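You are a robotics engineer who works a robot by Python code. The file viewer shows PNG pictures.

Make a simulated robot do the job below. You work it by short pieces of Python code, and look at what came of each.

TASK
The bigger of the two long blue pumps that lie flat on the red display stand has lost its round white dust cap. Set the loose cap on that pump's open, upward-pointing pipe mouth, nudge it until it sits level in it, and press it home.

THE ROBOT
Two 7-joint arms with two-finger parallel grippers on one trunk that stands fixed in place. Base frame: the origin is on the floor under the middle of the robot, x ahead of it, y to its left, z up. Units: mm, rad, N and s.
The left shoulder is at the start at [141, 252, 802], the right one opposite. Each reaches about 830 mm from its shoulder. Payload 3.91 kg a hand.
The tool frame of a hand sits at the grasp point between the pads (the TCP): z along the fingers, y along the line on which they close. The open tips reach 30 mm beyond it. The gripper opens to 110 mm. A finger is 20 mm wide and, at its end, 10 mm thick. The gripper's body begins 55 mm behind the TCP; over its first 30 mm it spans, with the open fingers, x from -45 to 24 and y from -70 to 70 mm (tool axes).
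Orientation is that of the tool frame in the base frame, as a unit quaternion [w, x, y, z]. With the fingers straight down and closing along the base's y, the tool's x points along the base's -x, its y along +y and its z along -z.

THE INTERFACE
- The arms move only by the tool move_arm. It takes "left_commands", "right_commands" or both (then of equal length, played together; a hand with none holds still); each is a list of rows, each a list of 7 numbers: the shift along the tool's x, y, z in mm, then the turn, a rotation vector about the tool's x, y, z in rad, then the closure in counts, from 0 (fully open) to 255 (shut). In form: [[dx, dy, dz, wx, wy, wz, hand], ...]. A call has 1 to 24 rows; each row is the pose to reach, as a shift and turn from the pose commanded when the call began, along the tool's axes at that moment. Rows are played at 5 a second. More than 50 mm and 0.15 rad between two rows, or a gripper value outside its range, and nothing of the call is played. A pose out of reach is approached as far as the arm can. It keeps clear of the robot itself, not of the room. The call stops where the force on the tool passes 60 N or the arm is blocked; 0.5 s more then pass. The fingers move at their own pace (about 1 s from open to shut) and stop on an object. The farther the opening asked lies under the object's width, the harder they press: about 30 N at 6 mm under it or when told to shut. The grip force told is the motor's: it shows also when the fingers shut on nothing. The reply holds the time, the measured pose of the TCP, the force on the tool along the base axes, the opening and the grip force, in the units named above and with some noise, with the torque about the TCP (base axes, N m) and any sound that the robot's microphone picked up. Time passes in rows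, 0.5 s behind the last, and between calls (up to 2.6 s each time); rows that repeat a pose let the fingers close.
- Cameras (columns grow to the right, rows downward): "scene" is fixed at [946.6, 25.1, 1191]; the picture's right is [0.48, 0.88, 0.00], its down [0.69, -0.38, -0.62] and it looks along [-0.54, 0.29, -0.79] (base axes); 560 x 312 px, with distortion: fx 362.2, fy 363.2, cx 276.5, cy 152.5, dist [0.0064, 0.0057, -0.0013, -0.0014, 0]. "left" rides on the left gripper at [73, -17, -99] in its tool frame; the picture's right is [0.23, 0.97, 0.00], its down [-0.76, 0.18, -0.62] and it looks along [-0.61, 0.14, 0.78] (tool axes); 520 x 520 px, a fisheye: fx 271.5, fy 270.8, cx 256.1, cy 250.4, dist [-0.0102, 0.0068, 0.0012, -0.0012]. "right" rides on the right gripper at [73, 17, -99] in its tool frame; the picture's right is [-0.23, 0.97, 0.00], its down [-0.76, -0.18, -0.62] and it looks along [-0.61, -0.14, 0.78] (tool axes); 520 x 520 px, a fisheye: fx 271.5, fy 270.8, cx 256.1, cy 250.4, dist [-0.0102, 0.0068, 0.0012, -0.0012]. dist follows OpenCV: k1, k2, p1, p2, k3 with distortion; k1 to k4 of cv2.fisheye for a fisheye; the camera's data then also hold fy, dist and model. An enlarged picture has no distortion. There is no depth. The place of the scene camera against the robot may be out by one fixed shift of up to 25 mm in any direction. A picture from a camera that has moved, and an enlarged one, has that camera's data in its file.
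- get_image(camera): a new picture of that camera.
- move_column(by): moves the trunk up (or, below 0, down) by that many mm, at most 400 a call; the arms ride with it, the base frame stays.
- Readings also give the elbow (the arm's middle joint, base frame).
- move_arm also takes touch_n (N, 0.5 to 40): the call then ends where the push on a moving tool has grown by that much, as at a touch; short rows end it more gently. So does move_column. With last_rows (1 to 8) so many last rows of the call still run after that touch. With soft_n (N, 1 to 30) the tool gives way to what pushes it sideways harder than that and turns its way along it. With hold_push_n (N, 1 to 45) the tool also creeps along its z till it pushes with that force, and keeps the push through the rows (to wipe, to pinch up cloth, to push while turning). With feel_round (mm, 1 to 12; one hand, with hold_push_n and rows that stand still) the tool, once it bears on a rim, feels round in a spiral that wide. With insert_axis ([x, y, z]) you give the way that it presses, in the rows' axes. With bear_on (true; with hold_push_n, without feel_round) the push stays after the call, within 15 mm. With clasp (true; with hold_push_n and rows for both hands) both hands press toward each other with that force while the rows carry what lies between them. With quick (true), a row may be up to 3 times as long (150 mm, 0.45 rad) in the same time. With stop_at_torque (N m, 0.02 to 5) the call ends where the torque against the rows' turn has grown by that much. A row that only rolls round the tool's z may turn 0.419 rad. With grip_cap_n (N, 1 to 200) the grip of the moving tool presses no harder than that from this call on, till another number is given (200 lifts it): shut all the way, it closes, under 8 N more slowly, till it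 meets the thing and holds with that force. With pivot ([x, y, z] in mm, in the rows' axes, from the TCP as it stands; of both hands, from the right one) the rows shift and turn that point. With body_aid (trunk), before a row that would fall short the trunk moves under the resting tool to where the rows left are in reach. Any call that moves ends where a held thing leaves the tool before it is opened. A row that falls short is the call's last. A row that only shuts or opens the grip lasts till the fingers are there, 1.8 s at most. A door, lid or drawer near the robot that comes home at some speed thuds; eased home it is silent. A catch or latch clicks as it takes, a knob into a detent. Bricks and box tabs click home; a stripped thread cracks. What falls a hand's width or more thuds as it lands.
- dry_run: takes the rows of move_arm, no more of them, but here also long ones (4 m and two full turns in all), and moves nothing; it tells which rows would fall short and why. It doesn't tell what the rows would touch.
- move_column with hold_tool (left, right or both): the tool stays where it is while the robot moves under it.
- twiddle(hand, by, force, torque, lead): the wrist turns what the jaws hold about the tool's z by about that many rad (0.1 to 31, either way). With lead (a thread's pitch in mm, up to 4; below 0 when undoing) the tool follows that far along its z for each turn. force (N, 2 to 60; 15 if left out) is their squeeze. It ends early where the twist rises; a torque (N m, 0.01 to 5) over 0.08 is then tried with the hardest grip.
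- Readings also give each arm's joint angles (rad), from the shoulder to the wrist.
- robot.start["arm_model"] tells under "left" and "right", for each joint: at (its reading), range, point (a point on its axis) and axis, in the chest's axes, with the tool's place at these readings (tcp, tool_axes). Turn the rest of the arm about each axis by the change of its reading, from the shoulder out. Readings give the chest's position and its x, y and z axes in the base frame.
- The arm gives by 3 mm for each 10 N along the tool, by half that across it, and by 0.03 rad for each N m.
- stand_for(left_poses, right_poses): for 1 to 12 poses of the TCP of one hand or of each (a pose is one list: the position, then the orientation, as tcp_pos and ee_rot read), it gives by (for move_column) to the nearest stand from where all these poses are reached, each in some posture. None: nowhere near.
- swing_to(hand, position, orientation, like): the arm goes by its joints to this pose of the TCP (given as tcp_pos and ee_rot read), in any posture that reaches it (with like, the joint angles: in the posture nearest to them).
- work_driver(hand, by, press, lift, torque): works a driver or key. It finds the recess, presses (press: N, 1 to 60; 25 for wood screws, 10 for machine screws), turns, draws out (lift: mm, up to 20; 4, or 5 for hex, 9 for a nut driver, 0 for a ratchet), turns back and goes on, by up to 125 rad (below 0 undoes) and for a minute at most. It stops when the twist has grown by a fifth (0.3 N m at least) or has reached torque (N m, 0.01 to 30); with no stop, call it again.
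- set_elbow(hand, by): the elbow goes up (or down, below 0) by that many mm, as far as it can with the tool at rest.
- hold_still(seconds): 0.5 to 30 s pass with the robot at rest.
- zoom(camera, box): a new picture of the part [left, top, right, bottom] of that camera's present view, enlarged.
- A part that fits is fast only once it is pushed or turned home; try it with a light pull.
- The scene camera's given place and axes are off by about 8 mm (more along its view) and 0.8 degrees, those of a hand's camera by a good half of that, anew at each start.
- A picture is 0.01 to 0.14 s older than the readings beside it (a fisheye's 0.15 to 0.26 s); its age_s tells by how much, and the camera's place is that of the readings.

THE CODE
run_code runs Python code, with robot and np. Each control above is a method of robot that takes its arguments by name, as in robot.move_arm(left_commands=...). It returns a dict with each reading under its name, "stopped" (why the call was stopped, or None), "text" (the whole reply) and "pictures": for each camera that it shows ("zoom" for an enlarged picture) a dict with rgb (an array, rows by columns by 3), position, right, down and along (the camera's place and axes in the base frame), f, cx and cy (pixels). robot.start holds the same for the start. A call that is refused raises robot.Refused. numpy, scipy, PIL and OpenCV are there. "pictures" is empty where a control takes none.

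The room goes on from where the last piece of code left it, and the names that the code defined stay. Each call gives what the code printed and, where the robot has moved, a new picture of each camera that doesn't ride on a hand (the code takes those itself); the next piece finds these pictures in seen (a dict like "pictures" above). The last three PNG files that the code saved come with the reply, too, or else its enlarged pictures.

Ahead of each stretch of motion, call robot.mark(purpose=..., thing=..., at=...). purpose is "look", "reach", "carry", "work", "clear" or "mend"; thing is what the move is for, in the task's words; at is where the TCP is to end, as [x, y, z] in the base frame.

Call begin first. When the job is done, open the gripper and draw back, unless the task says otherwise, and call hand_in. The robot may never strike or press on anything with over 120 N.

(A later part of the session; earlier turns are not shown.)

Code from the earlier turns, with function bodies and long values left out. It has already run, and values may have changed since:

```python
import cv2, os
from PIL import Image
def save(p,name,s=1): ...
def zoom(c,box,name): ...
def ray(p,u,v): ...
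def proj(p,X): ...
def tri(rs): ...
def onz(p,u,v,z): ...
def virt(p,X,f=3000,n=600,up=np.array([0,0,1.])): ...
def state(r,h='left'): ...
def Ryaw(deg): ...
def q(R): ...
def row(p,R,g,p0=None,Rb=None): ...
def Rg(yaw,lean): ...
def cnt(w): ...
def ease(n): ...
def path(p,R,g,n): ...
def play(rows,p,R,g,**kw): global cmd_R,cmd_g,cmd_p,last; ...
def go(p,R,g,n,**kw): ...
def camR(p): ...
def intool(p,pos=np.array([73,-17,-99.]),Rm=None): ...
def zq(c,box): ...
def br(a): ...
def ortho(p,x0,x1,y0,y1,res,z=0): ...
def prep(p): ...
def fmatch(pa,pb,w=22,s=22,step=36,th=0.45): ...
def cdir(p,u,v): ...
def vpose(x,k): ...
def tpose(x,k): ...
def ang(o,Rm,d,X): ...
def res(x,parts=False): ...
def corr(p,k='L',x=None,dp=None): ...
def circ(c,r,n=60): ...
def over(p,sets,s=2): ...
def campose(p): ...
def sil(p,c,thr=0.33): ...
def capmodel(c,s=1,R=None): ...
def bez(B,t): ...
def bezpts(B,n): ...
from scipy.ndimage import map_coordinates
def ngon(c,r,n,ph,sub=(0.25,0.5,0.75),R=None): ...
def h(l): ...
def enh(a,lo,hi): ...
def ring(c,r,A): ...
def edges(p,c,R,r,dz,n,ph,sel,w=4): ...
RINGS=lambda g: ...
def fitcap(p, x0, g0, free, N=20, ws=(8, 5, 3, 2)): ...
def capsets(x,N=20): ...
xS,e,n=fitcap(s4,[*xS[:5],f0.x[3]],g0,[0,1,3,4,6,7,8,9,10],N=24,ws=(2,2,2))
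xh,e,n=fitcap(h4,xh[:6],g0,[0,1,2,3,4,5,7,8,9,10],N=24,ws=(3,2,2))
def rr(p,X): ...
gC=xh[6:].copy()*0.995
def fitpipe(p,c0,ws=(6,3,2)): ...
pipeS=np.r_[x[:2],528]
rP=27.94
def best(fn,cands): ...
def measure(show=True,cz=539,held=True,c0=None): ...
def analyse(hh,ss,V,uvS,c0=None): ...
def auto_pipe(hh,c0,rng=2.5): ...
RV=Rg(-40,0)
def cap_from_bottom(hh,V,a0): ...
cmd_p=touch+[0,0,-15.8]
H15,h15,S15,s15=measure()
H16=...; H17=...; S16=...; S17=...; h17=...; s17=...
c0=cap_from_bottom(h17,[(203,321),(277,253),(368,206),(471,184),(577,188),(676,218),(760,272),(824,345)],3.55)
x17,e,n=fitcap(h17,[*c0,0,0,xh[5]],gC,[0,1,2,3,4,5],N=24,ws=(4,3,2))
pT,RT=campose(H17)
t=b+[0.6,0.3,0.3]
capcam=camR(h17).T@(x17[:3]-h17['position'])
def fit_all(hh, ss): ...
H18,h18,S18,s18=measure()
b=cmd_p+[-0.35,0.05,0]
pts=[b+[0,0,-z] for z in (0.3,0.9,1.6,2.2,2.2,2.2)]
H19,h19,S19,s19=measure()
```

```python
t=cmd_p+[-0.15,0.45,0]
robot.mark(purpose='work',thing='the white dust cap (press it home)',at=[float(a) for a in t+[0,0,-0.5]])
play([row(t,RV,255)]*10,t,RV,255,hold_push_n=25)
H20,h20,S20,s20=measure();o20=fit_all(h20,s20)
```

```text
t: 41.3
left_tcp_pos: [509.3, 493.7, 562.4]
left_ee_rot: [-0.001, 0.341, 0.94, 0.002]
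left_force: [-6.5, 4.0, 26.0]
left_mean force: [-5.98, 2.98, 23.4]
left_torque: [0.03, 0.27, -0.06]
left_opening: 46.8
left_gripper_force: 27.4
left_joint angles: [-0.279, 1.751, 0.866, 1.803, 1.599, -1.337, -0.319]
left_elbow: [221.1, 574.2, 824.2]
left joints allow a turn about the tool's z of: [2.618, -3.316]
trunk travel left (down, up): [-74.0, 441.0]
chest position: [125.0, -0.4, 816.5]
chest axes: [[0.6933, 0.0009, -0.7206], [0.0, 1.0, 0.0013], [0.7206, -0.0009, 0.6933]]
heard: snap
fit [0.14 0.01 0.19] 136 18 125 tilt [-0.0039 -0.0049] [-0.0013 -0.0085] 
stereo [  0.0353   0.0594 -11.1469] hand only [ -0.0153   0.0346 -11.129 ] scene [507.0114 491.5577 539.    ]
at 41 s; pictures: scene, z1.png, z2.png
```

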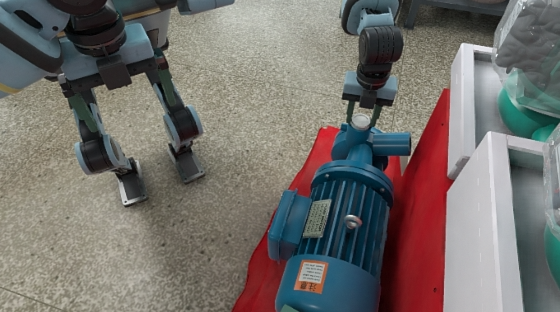

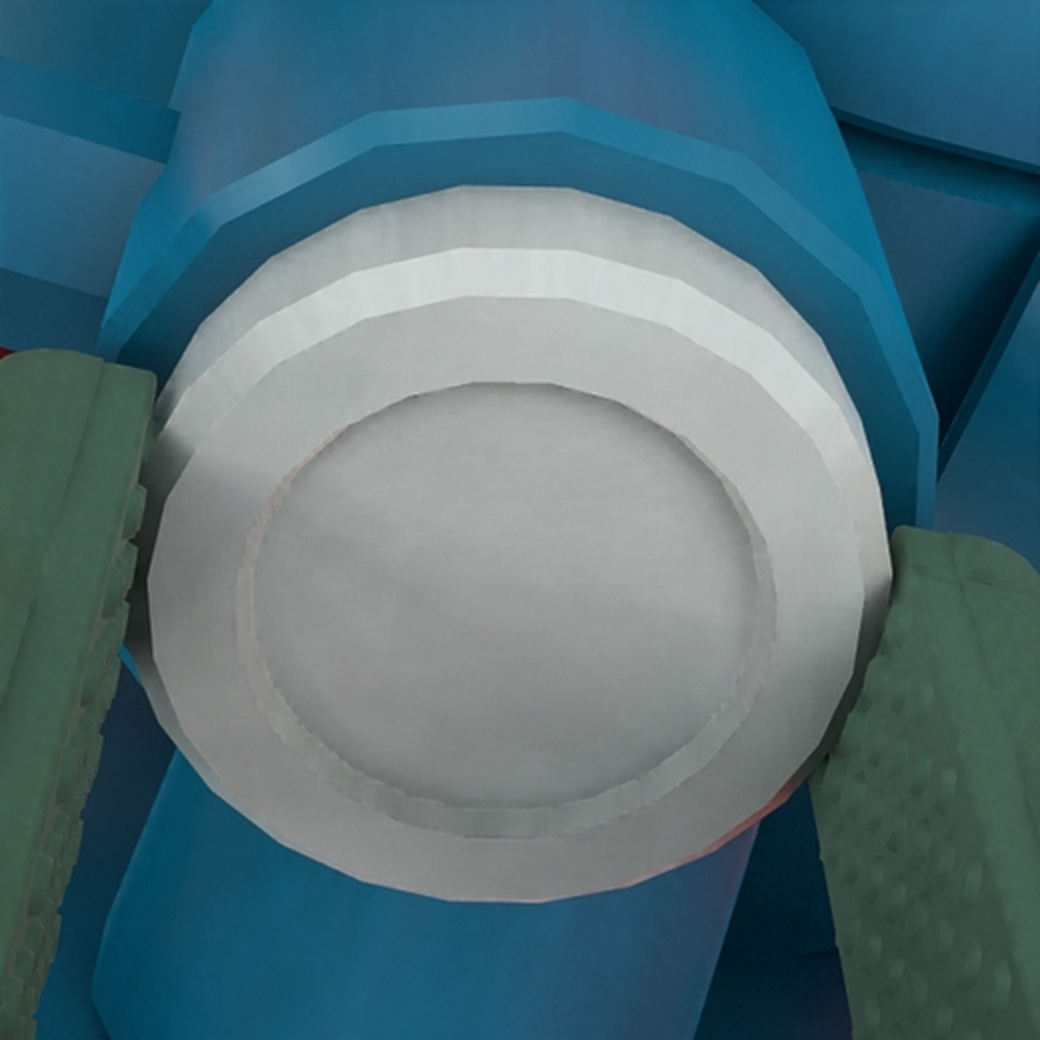

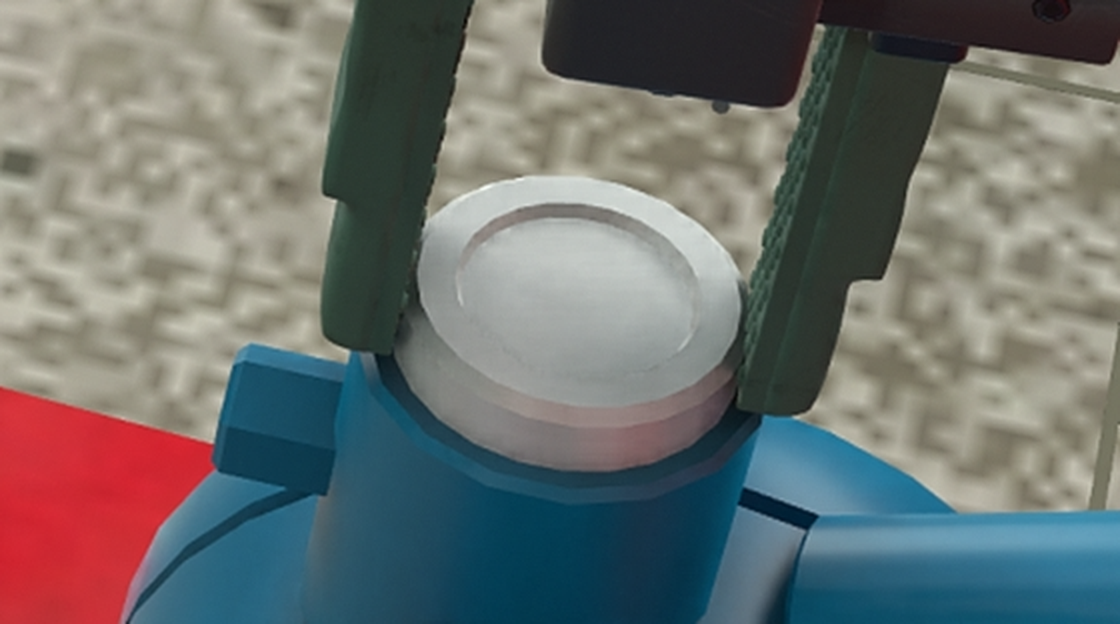

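```python
robot.mark(purpose='work',thing='the white dust cap (light pull to check the fit)',at=[509.,493.5,563.5])
cmd_p=np.array([509.,493.3,563-11.6]);b=cmd_p.copy()
pts=[b+np.array([-0.1,0.35,10.2])*s for s in (.2,.5,.78,.93,1,1,1,1)]
r=play([row(p,RV,255) for p in pts],pts[-1],RV,255)
H21,h21,S21,s21=measure();o21=fit_all(h21,s21)
```

```text
t: 43.0
left_tcp_pos: [509.3, 493.7, 562.5]
left_ee_rot: [0.0, 0.342, 0.94, 0.002]
left_force: [0.5, -4.0, -0.5]
left_mean force: [1.13, -3.77, 0.01]
left_torque: [0.09, -0.06, -0.07]
left_opening: 46.8
left_gripper_force: 27.3
left_joint angles: [-0.269, 1.744, 0.862, 1.812, 1.597, -1.339, -0.318]
left_elbow: [221.5, 573.2, 821.7]
left joints allow a turn about the tool's z of: [2.618, -3.316]
trunk travel left (down, up): [-74.0, 441.0]
chest position: [126.3, -0.5, 815.5]
chest axes: [[0.6919, 0.0001, -0.722], [0.0, 1.0, 0.0002], [0.722, -0.0001, 0.6919]]
fit [0.15 0.01 0.1 ] 133 18 130 tilt [-0.0086 -0.0049] [-0.0035 -0.0084] 
stereo [  0.0122   0.0454 -11.1775] hand only [  0.0155  -0.0115 -11.2193] scene [506.9968 491.6013 539.    ]
at 43 s; pictures: scene, z1.png, z2.png
```

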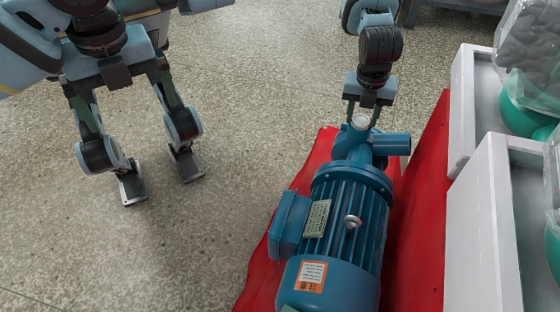

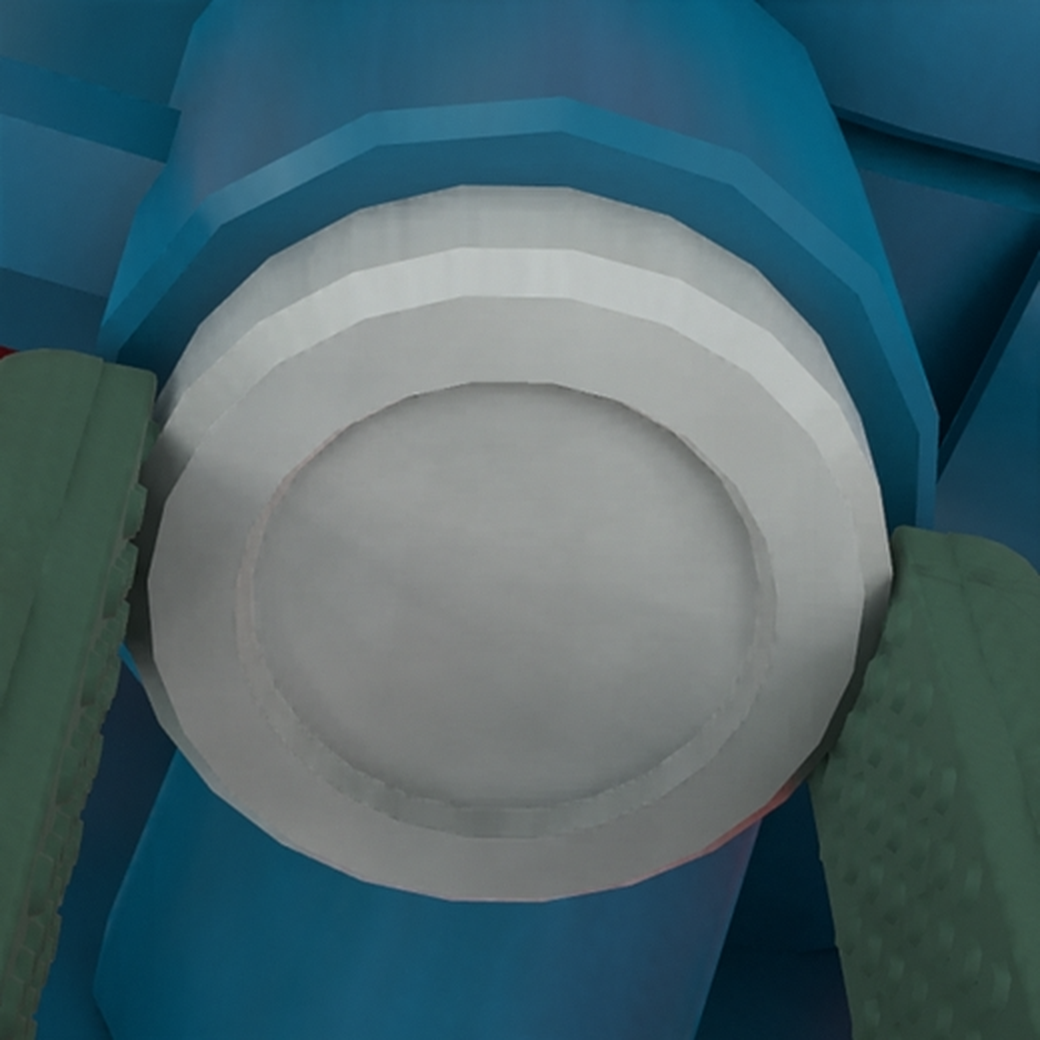

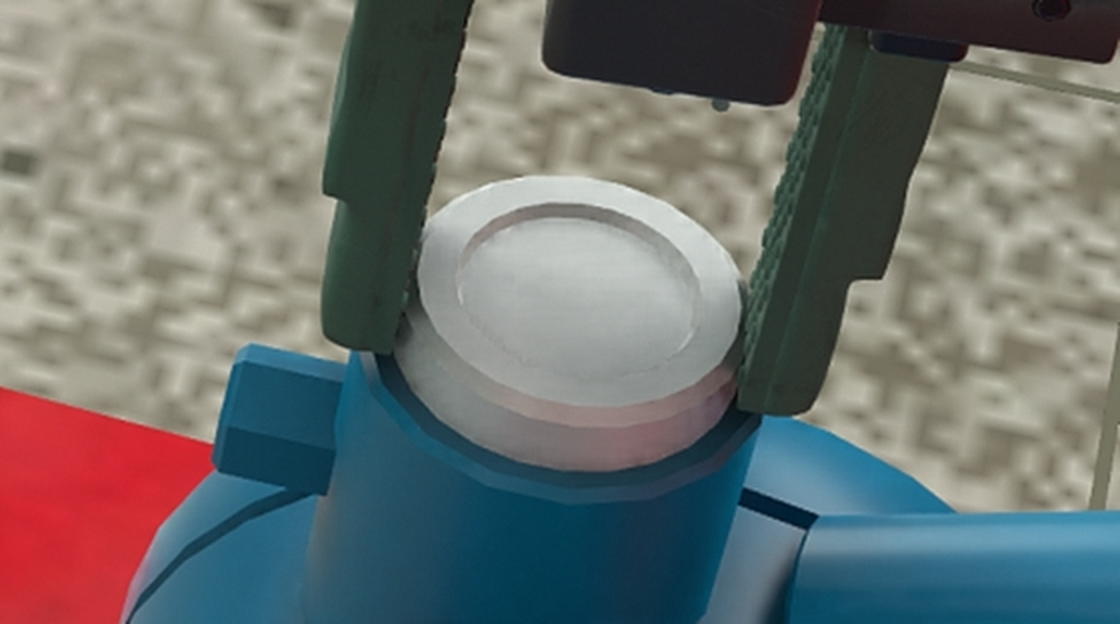

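```python
b=cmd_p.copy()
pts=[b+np.array([0.15,-0.5,0.65])*s for s in (.33,.67,1,1,1,1,1)]
r=play([row(p,RV,255) for p in pts],pts[-1],RV,255)
H22,h22,S22,s22=measure();o22=fit_all(h22,s22)
```

```text
t: 44.5
left_tcp_pos: [509.3, 493.7, 562.4]
left_ee_rot: [0.001, 0.342, 0.94, 0.002]
left_force: [2.8, -1.2, 2.0]
left_mean force: [2.41, -1.04, 2.05]
left_torque: [0.05, -0.08, -0.05]
left_opening: 46.8
left_gripper_force: 27.4
left_joint angles: [-0.269, 1.742, 0.862, 1.812, 1.595, -1.339, -0.316]
left_elbow: [221.5, 573.2, 821.7]
left joints allow a turn about the tool's z of: [2.618, -3.316]
trunk travel left (down, up): [-74.0, 441.0]
chest position: [126.2, -0.5, 815.6]
chest axes: [[0.692, 0.0001, -0.7219], [0.0, 1.0, 0.0002], [0.7219, -0.0001, 0.692]]
fit [0.12 0.01 0.1 ] 139 18 125 tilt [-0.0075 -0.0045] [-0.0032 -0.0084] 
stereo [  0.0245   0.0372 -11.161 ] hand only [ -0.0177   0.0006 -11.1303] scene [506.995  491.5958 539.    ]
at 45 s; pictures: scene, z1.png, z2.png
```

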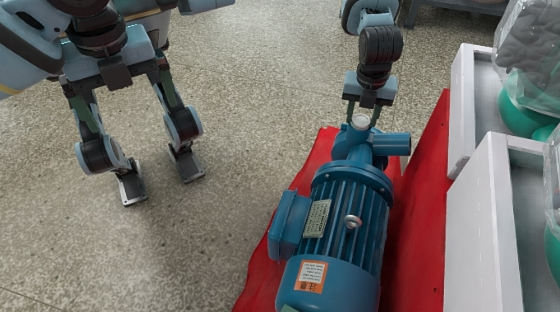

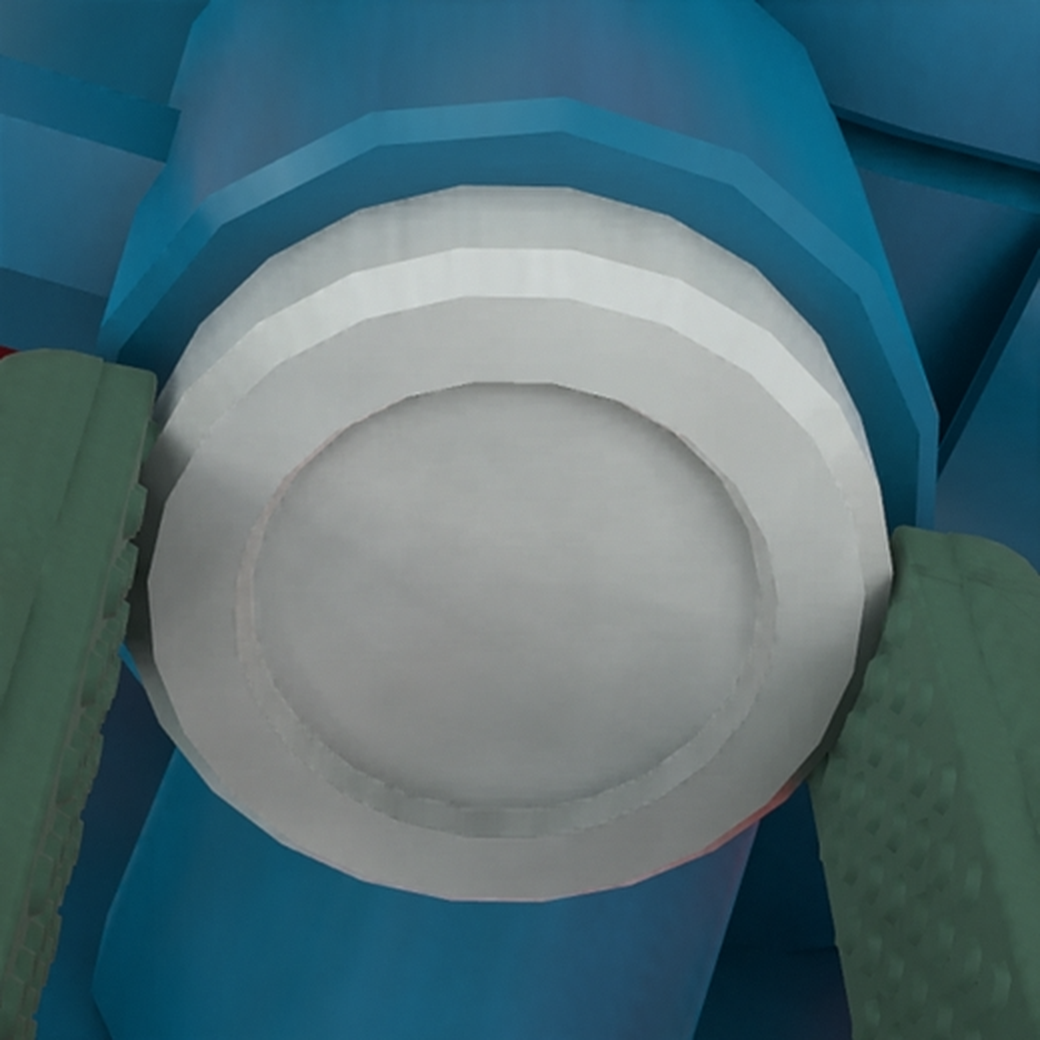

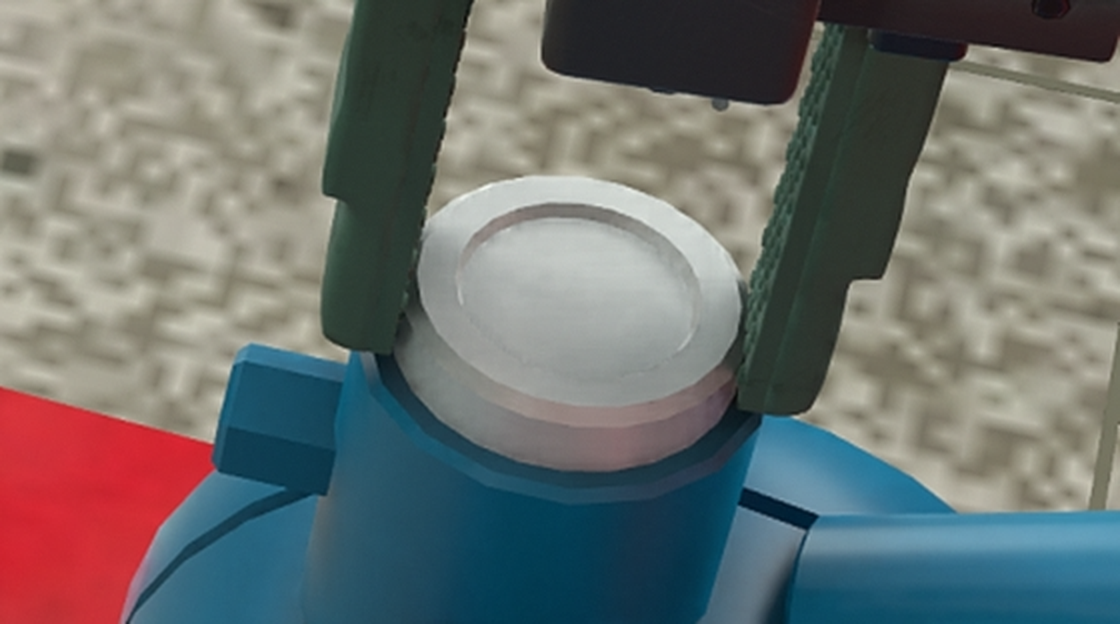

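```python
b=cmd_p.copy()
pts=[b+np.array([0.35,-0.1,1.8])*s for s in (.25,.5,.7,.85,1,1,1,1)]
r=play([row(p,RV,255) for p in pts],pts[-1],RV,255,touch_n=6)
cmd_R=RV
H23,h23,S23,s23=measure();o23=fit_all(h23,s23)
```

```text
t: 46.3
left_tcp_pos: [509.3, 493.7, 562.5]
left_ee_rot: [0.0, 0.341, 0.94, 0.001]
left_force: [2.1, -2.0, -0.5]
left_mean force: [2.77, -1.14, -0.65]
left_torque: [0.03, -0.11, -0.05]
left_opening: 46.8
left_gripper_force: 27.5
left_joint angles: [-0.269, 1.742, 0.862, 1.813, 1.595, -1.339, -0.316]
left_elbow: [221.5, 573.2, 821.7]
left joints allow a turn about the tool's z of: [2.618, -3.316]
trunk travel left (down, up): [-74.0, 441.0]
chest position: [126.3, -0.5, 815.5]
chest axes: [[0.6918, 0.0, -0.722], [0.0, 1.0, 0.0001], [0.722, 0.0, 0.6918]]
fit [0.11 0.03 0.1 ] 139 18 123 tilt [-0.0076 -0.0046] [-0.0032 -0.0083] 
stereo [  0.0264   0.0266 -11.1504] hand only [ -0.0409   0.0031 -11.07  ] scene [507.0016 491.5988 539.    ]
at 46 s; pictures: scene, z1.png, z2.png
```

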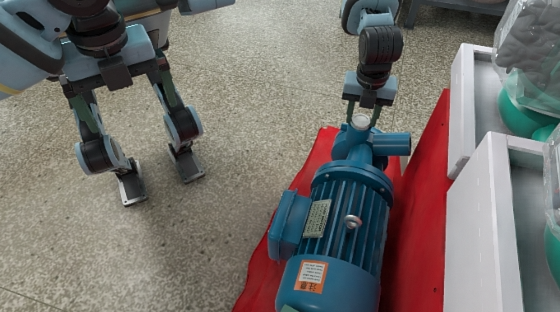

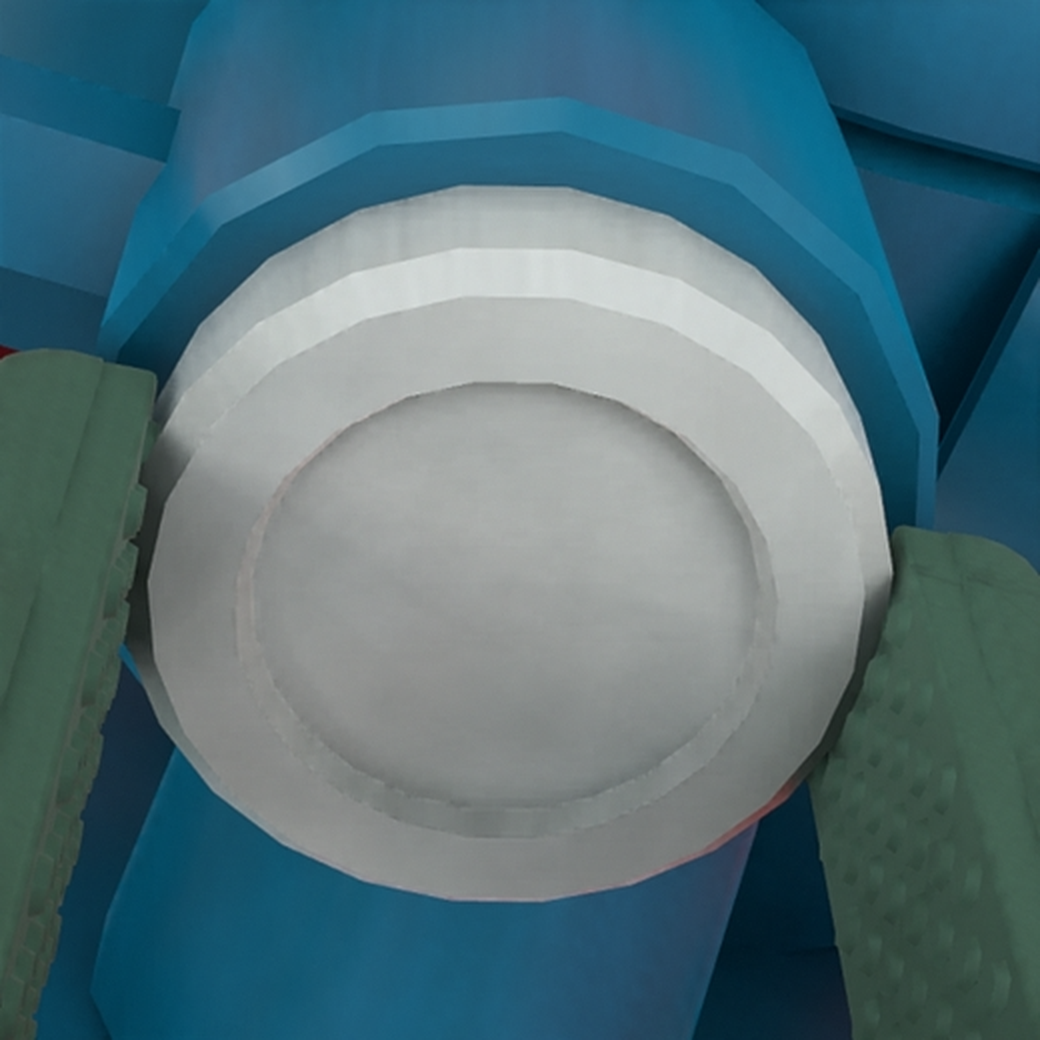

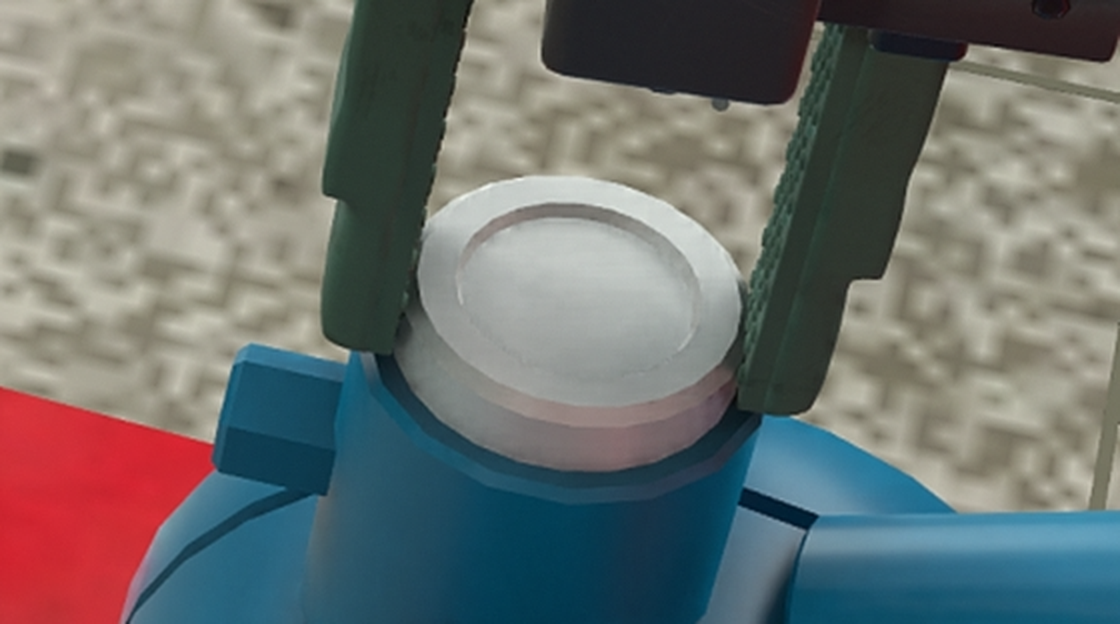

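```python
b=cmd_p.copy()
pts=[b+np.array([0.4,-0.15,1.2])*s for s in (.3,.6,.85,1,1,1,1)]
r=play([row(p,RV,255) for p in pts],pts[-1],RV,255,touch_n=3.8)
cmd_R=RV
H24,h24,S24,s24=measure();o24=fit_all(h24,s24)
```

```text
t: 47.6
left_tcp_pos: [509.3, 493.6, 562.4]
left_ee_rot: [0.0, 0.342, 0.94, 0.003]
left_force: [-1.1, -0.6, -0.5]
left_torque: [0.09, -0.08, -0.05]
left_opening: 46.8
left_gripper_force: 27.4
left_joint angles: [-0.267, 1.744, 0.86, 1.813, 1.593, -1.339, -0.312]
left_elbow: [221.5, 573.2, 821.7]
left joints allow a turn about the tool's z of: [2.618, -3.316]
trunk travel left (down, up): [-74.0, 441.0]
chest position: [126.2, -0.4, 815.6]
chest axes: [[0.692, 0.0, -0.7219], [0.0, 1.0, 0.0], [0.7219, 0.0, 0.692]]
stopped in row 4 (left hand): the force on the tool changed by as much as was asked; the commanded pose now lies on the row's line, as far along as the tool got
STOPPED stopped in row 4 (left hand): the force on the tool changed by as much as was asked; the commanded pose now lies on the row's line, as far along as the tool got
fit [0.14 0.02 0.11] 137 18 127 tilt [-0.0055 -0.0013] [-0.0032 -0.0068] 
stereo [  0.0415   0.0116 -11.1514] hand only [ -0.0493   0.0101 -11.0806] scene [507.0171 491.5994 539.    ]
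at 48 s; pictures: scene, z1.png, z2.png
```

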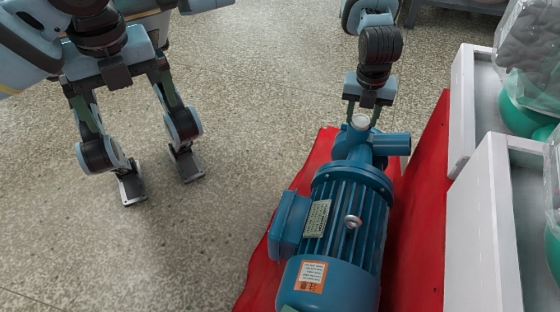

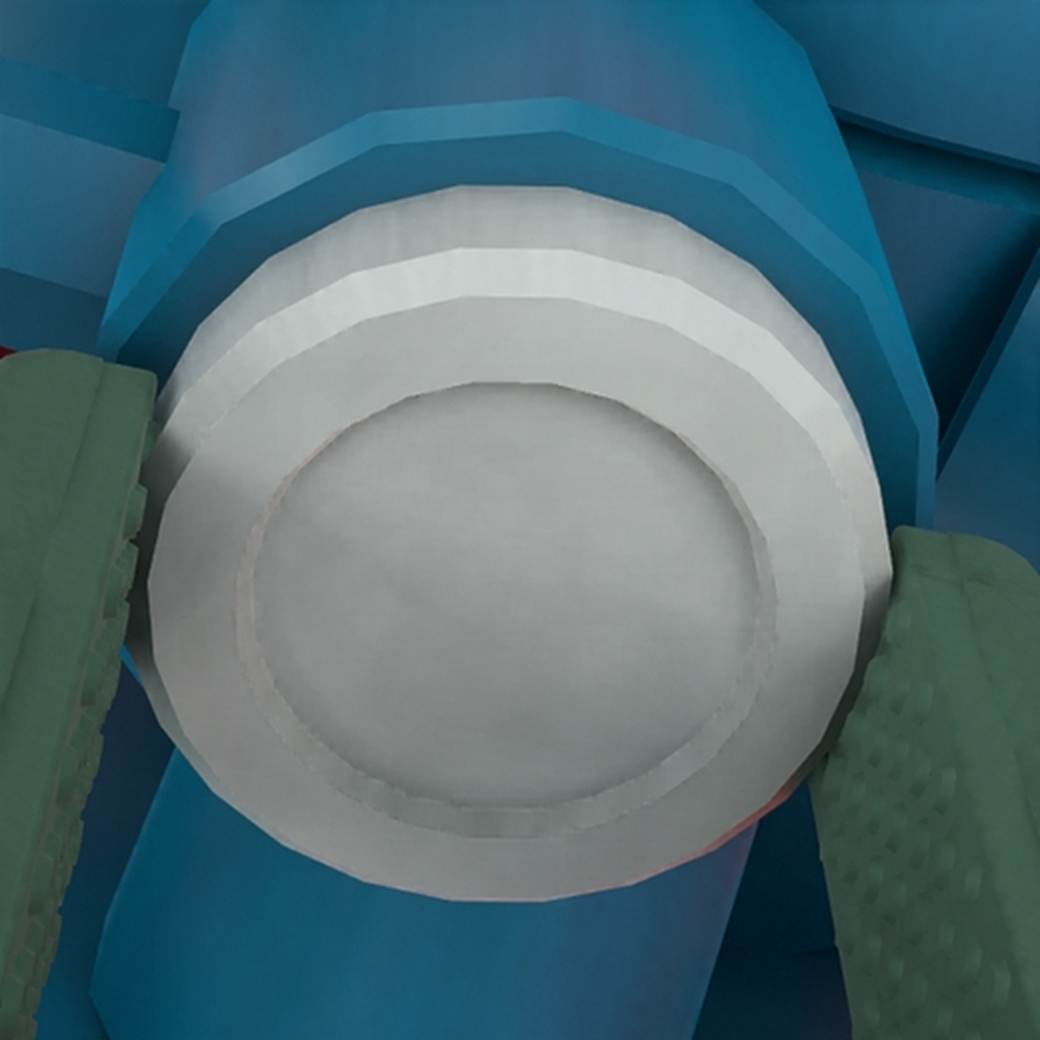

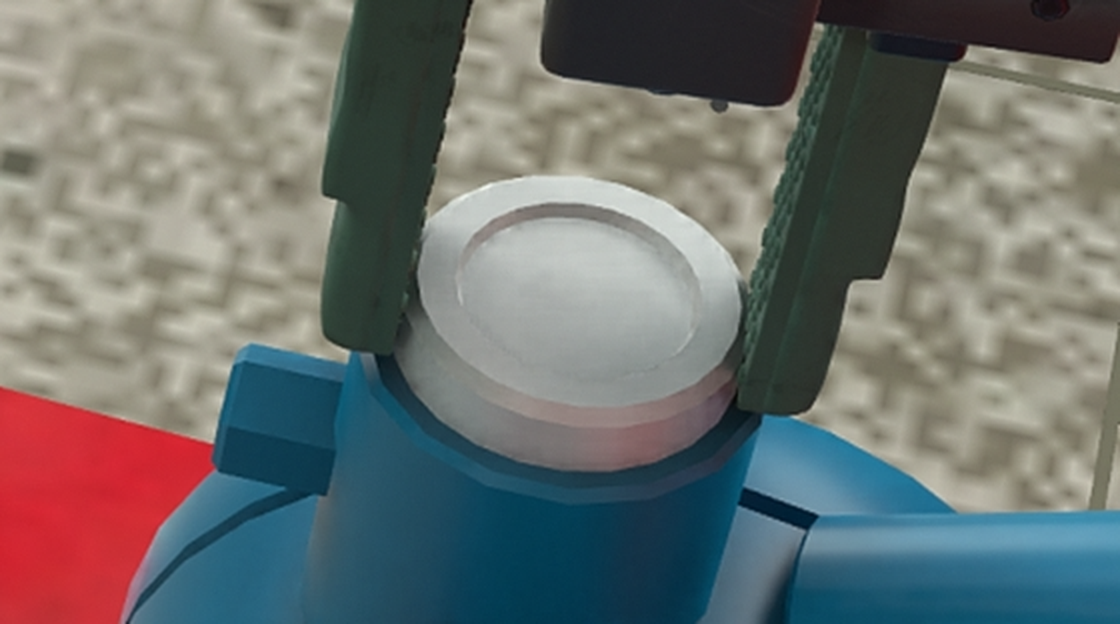

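```python
end=cmd_p+[-60,5,110]
robot.mark(purpose='clear',thing='the white dust cap',at=[float(a) for a in end])
r=play([row(cmd_p,RV,cnt(66))],cmd_p,RV,cnt(66))
if r['left_opening']>60 and 'pop' not in r['text']:
    pts=bezpts([cmd_p.copy(),cmd_p+[0,0,55],cmd_p+[-15,1,90],end],8)
    play([row(p,RV,cnt(66)*(1-(i+1)/8)) for i,p in enumerate(pts)],end,RV,0)
P25=robot.get_image(camera='left')['pictures']['left']
u,v=proj(corr(P25),np.array([507.5,492.5,535]))[0]
H25=zq('left',[int(u-55),int(v-55),int(u+55),int(v+55)]);save(H25,'z1.png',2)
S25=zq('scene',[332,103,388,139]);save(S25,'z2.png',2)
print(fitcap(corr(S25,'S'),[507.0,491.6,539,0,0,xh[5]],xS[6:],[0,1,3,4],N=24,ws=(3,2,2)))
```

```text
t: 48.3
left_tcp_pos: [508.1, 493.8, 563.4]
left_ee_rot: [-0.002, 0.343, 0.939, 0.0]
left_force: [-0.4, 1.1, 0.6]
left_mean force: [-0.2, -0.03, -0.23]
left_torque: [0.0, 0.0, 0.0]
left_opening: 65.4
left_gripper_force: 0.1
left_joint angles: [-0.265, 1.74, 0.86, 1.81, 1.6, -1.344, -0.321]
left_elbow: [220.7, 577.0, 823.4]
left joints allow a turn about the tool's z of: [2.618, -3.316]
trunk travel left (down, up): [-74.0, 441.0]
chest position: [126.2, -0.4, 815.6]
chest axes: [[0.692, 0.0, -0.7219], [0.0, 1.0, 0.0], [0.7219, 0.0, 0.692]]
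t: 50.2
left_tcp_pos: [448.2, 498.3, 675.0]
left_ee_rot: [0.002, 0.341, 0.94, -0.004]
left_force: [0.7, -0.3, -0.6]
left_torque: [0.0, -0.02, 0.0]
left_opening: 109.6
left_gripper_force: 0.0
left_joint angles: [0.024, 1.527, 1.005, 1.991, 1.637, -1.782, -0.304]
left_elbow: [159.3, 587.6, 800.7]
left joints allow a turn about the tool's z of: [2.618, -3.316]
trunk travel left (down, up): [-74.0, 441.0]
chest position: [126.1, -0.4, 815.6]
chest axes: [[0.692, 0.0, -0.7219], [0.0, 1.0, 0.0], [0.7219, 0.0, 0.692]]
(array([506.9872, 491.5729, 539.    ,  -0.002 ,  -0.0075,   3.5447,
        22.6626,  24.4133,   2.2517,  11.2476,  17.1567]), np.float64(0.10666919164621173), 145)
at 50 s; pictures: scene, z1.png, z2.png
```

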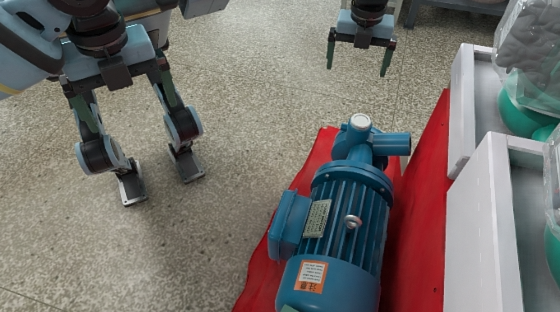

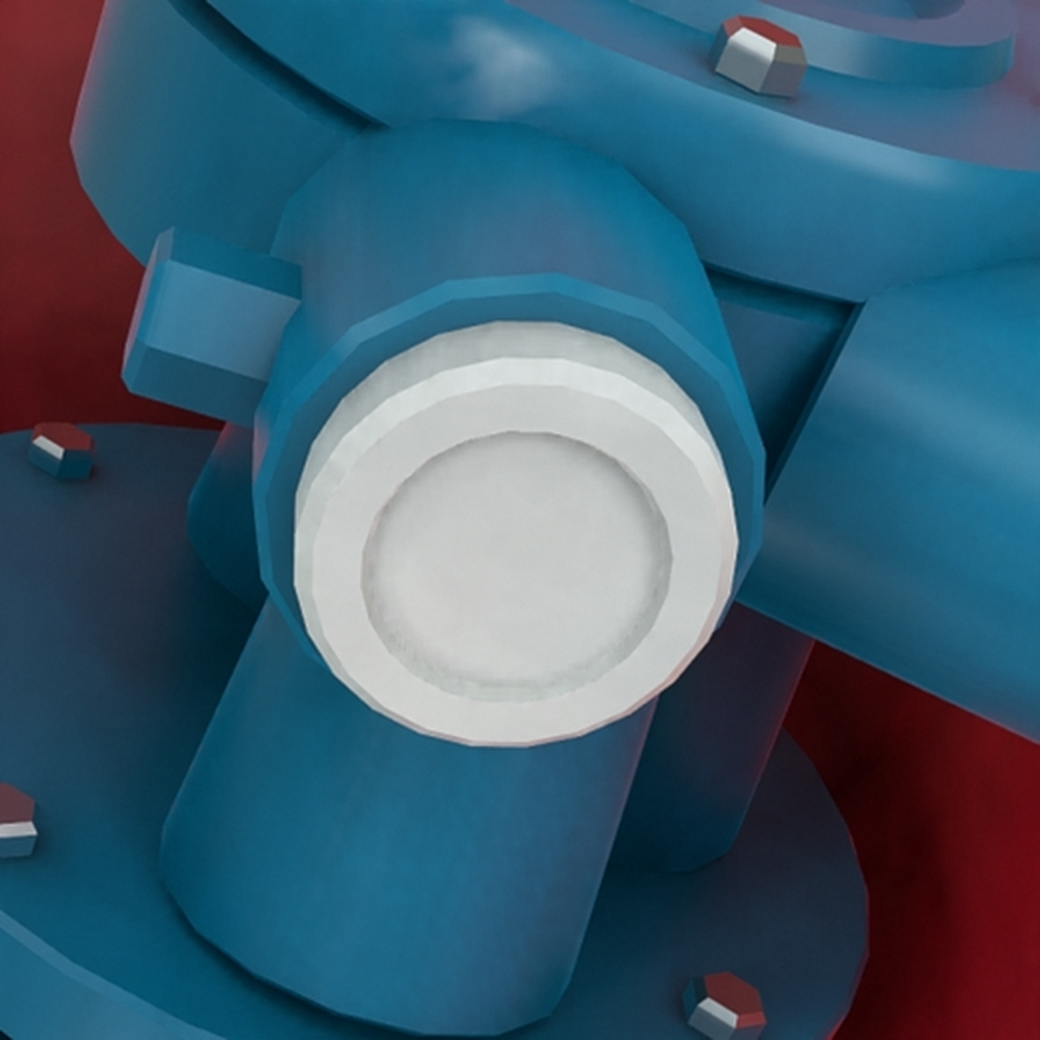

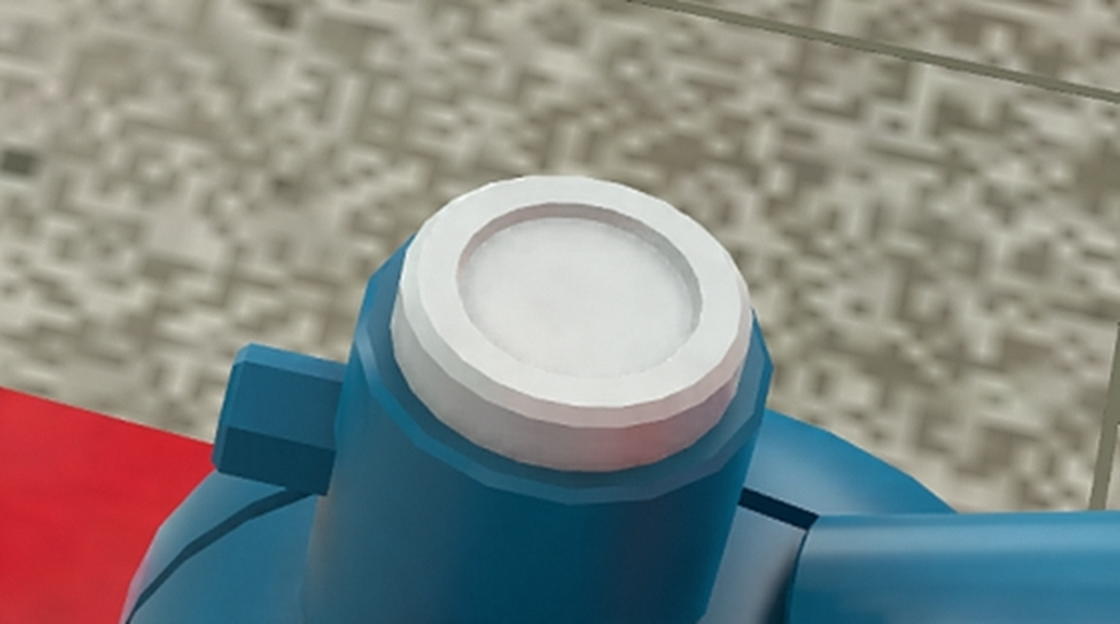

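Request:
hand_in()

```text
Handed in.
```

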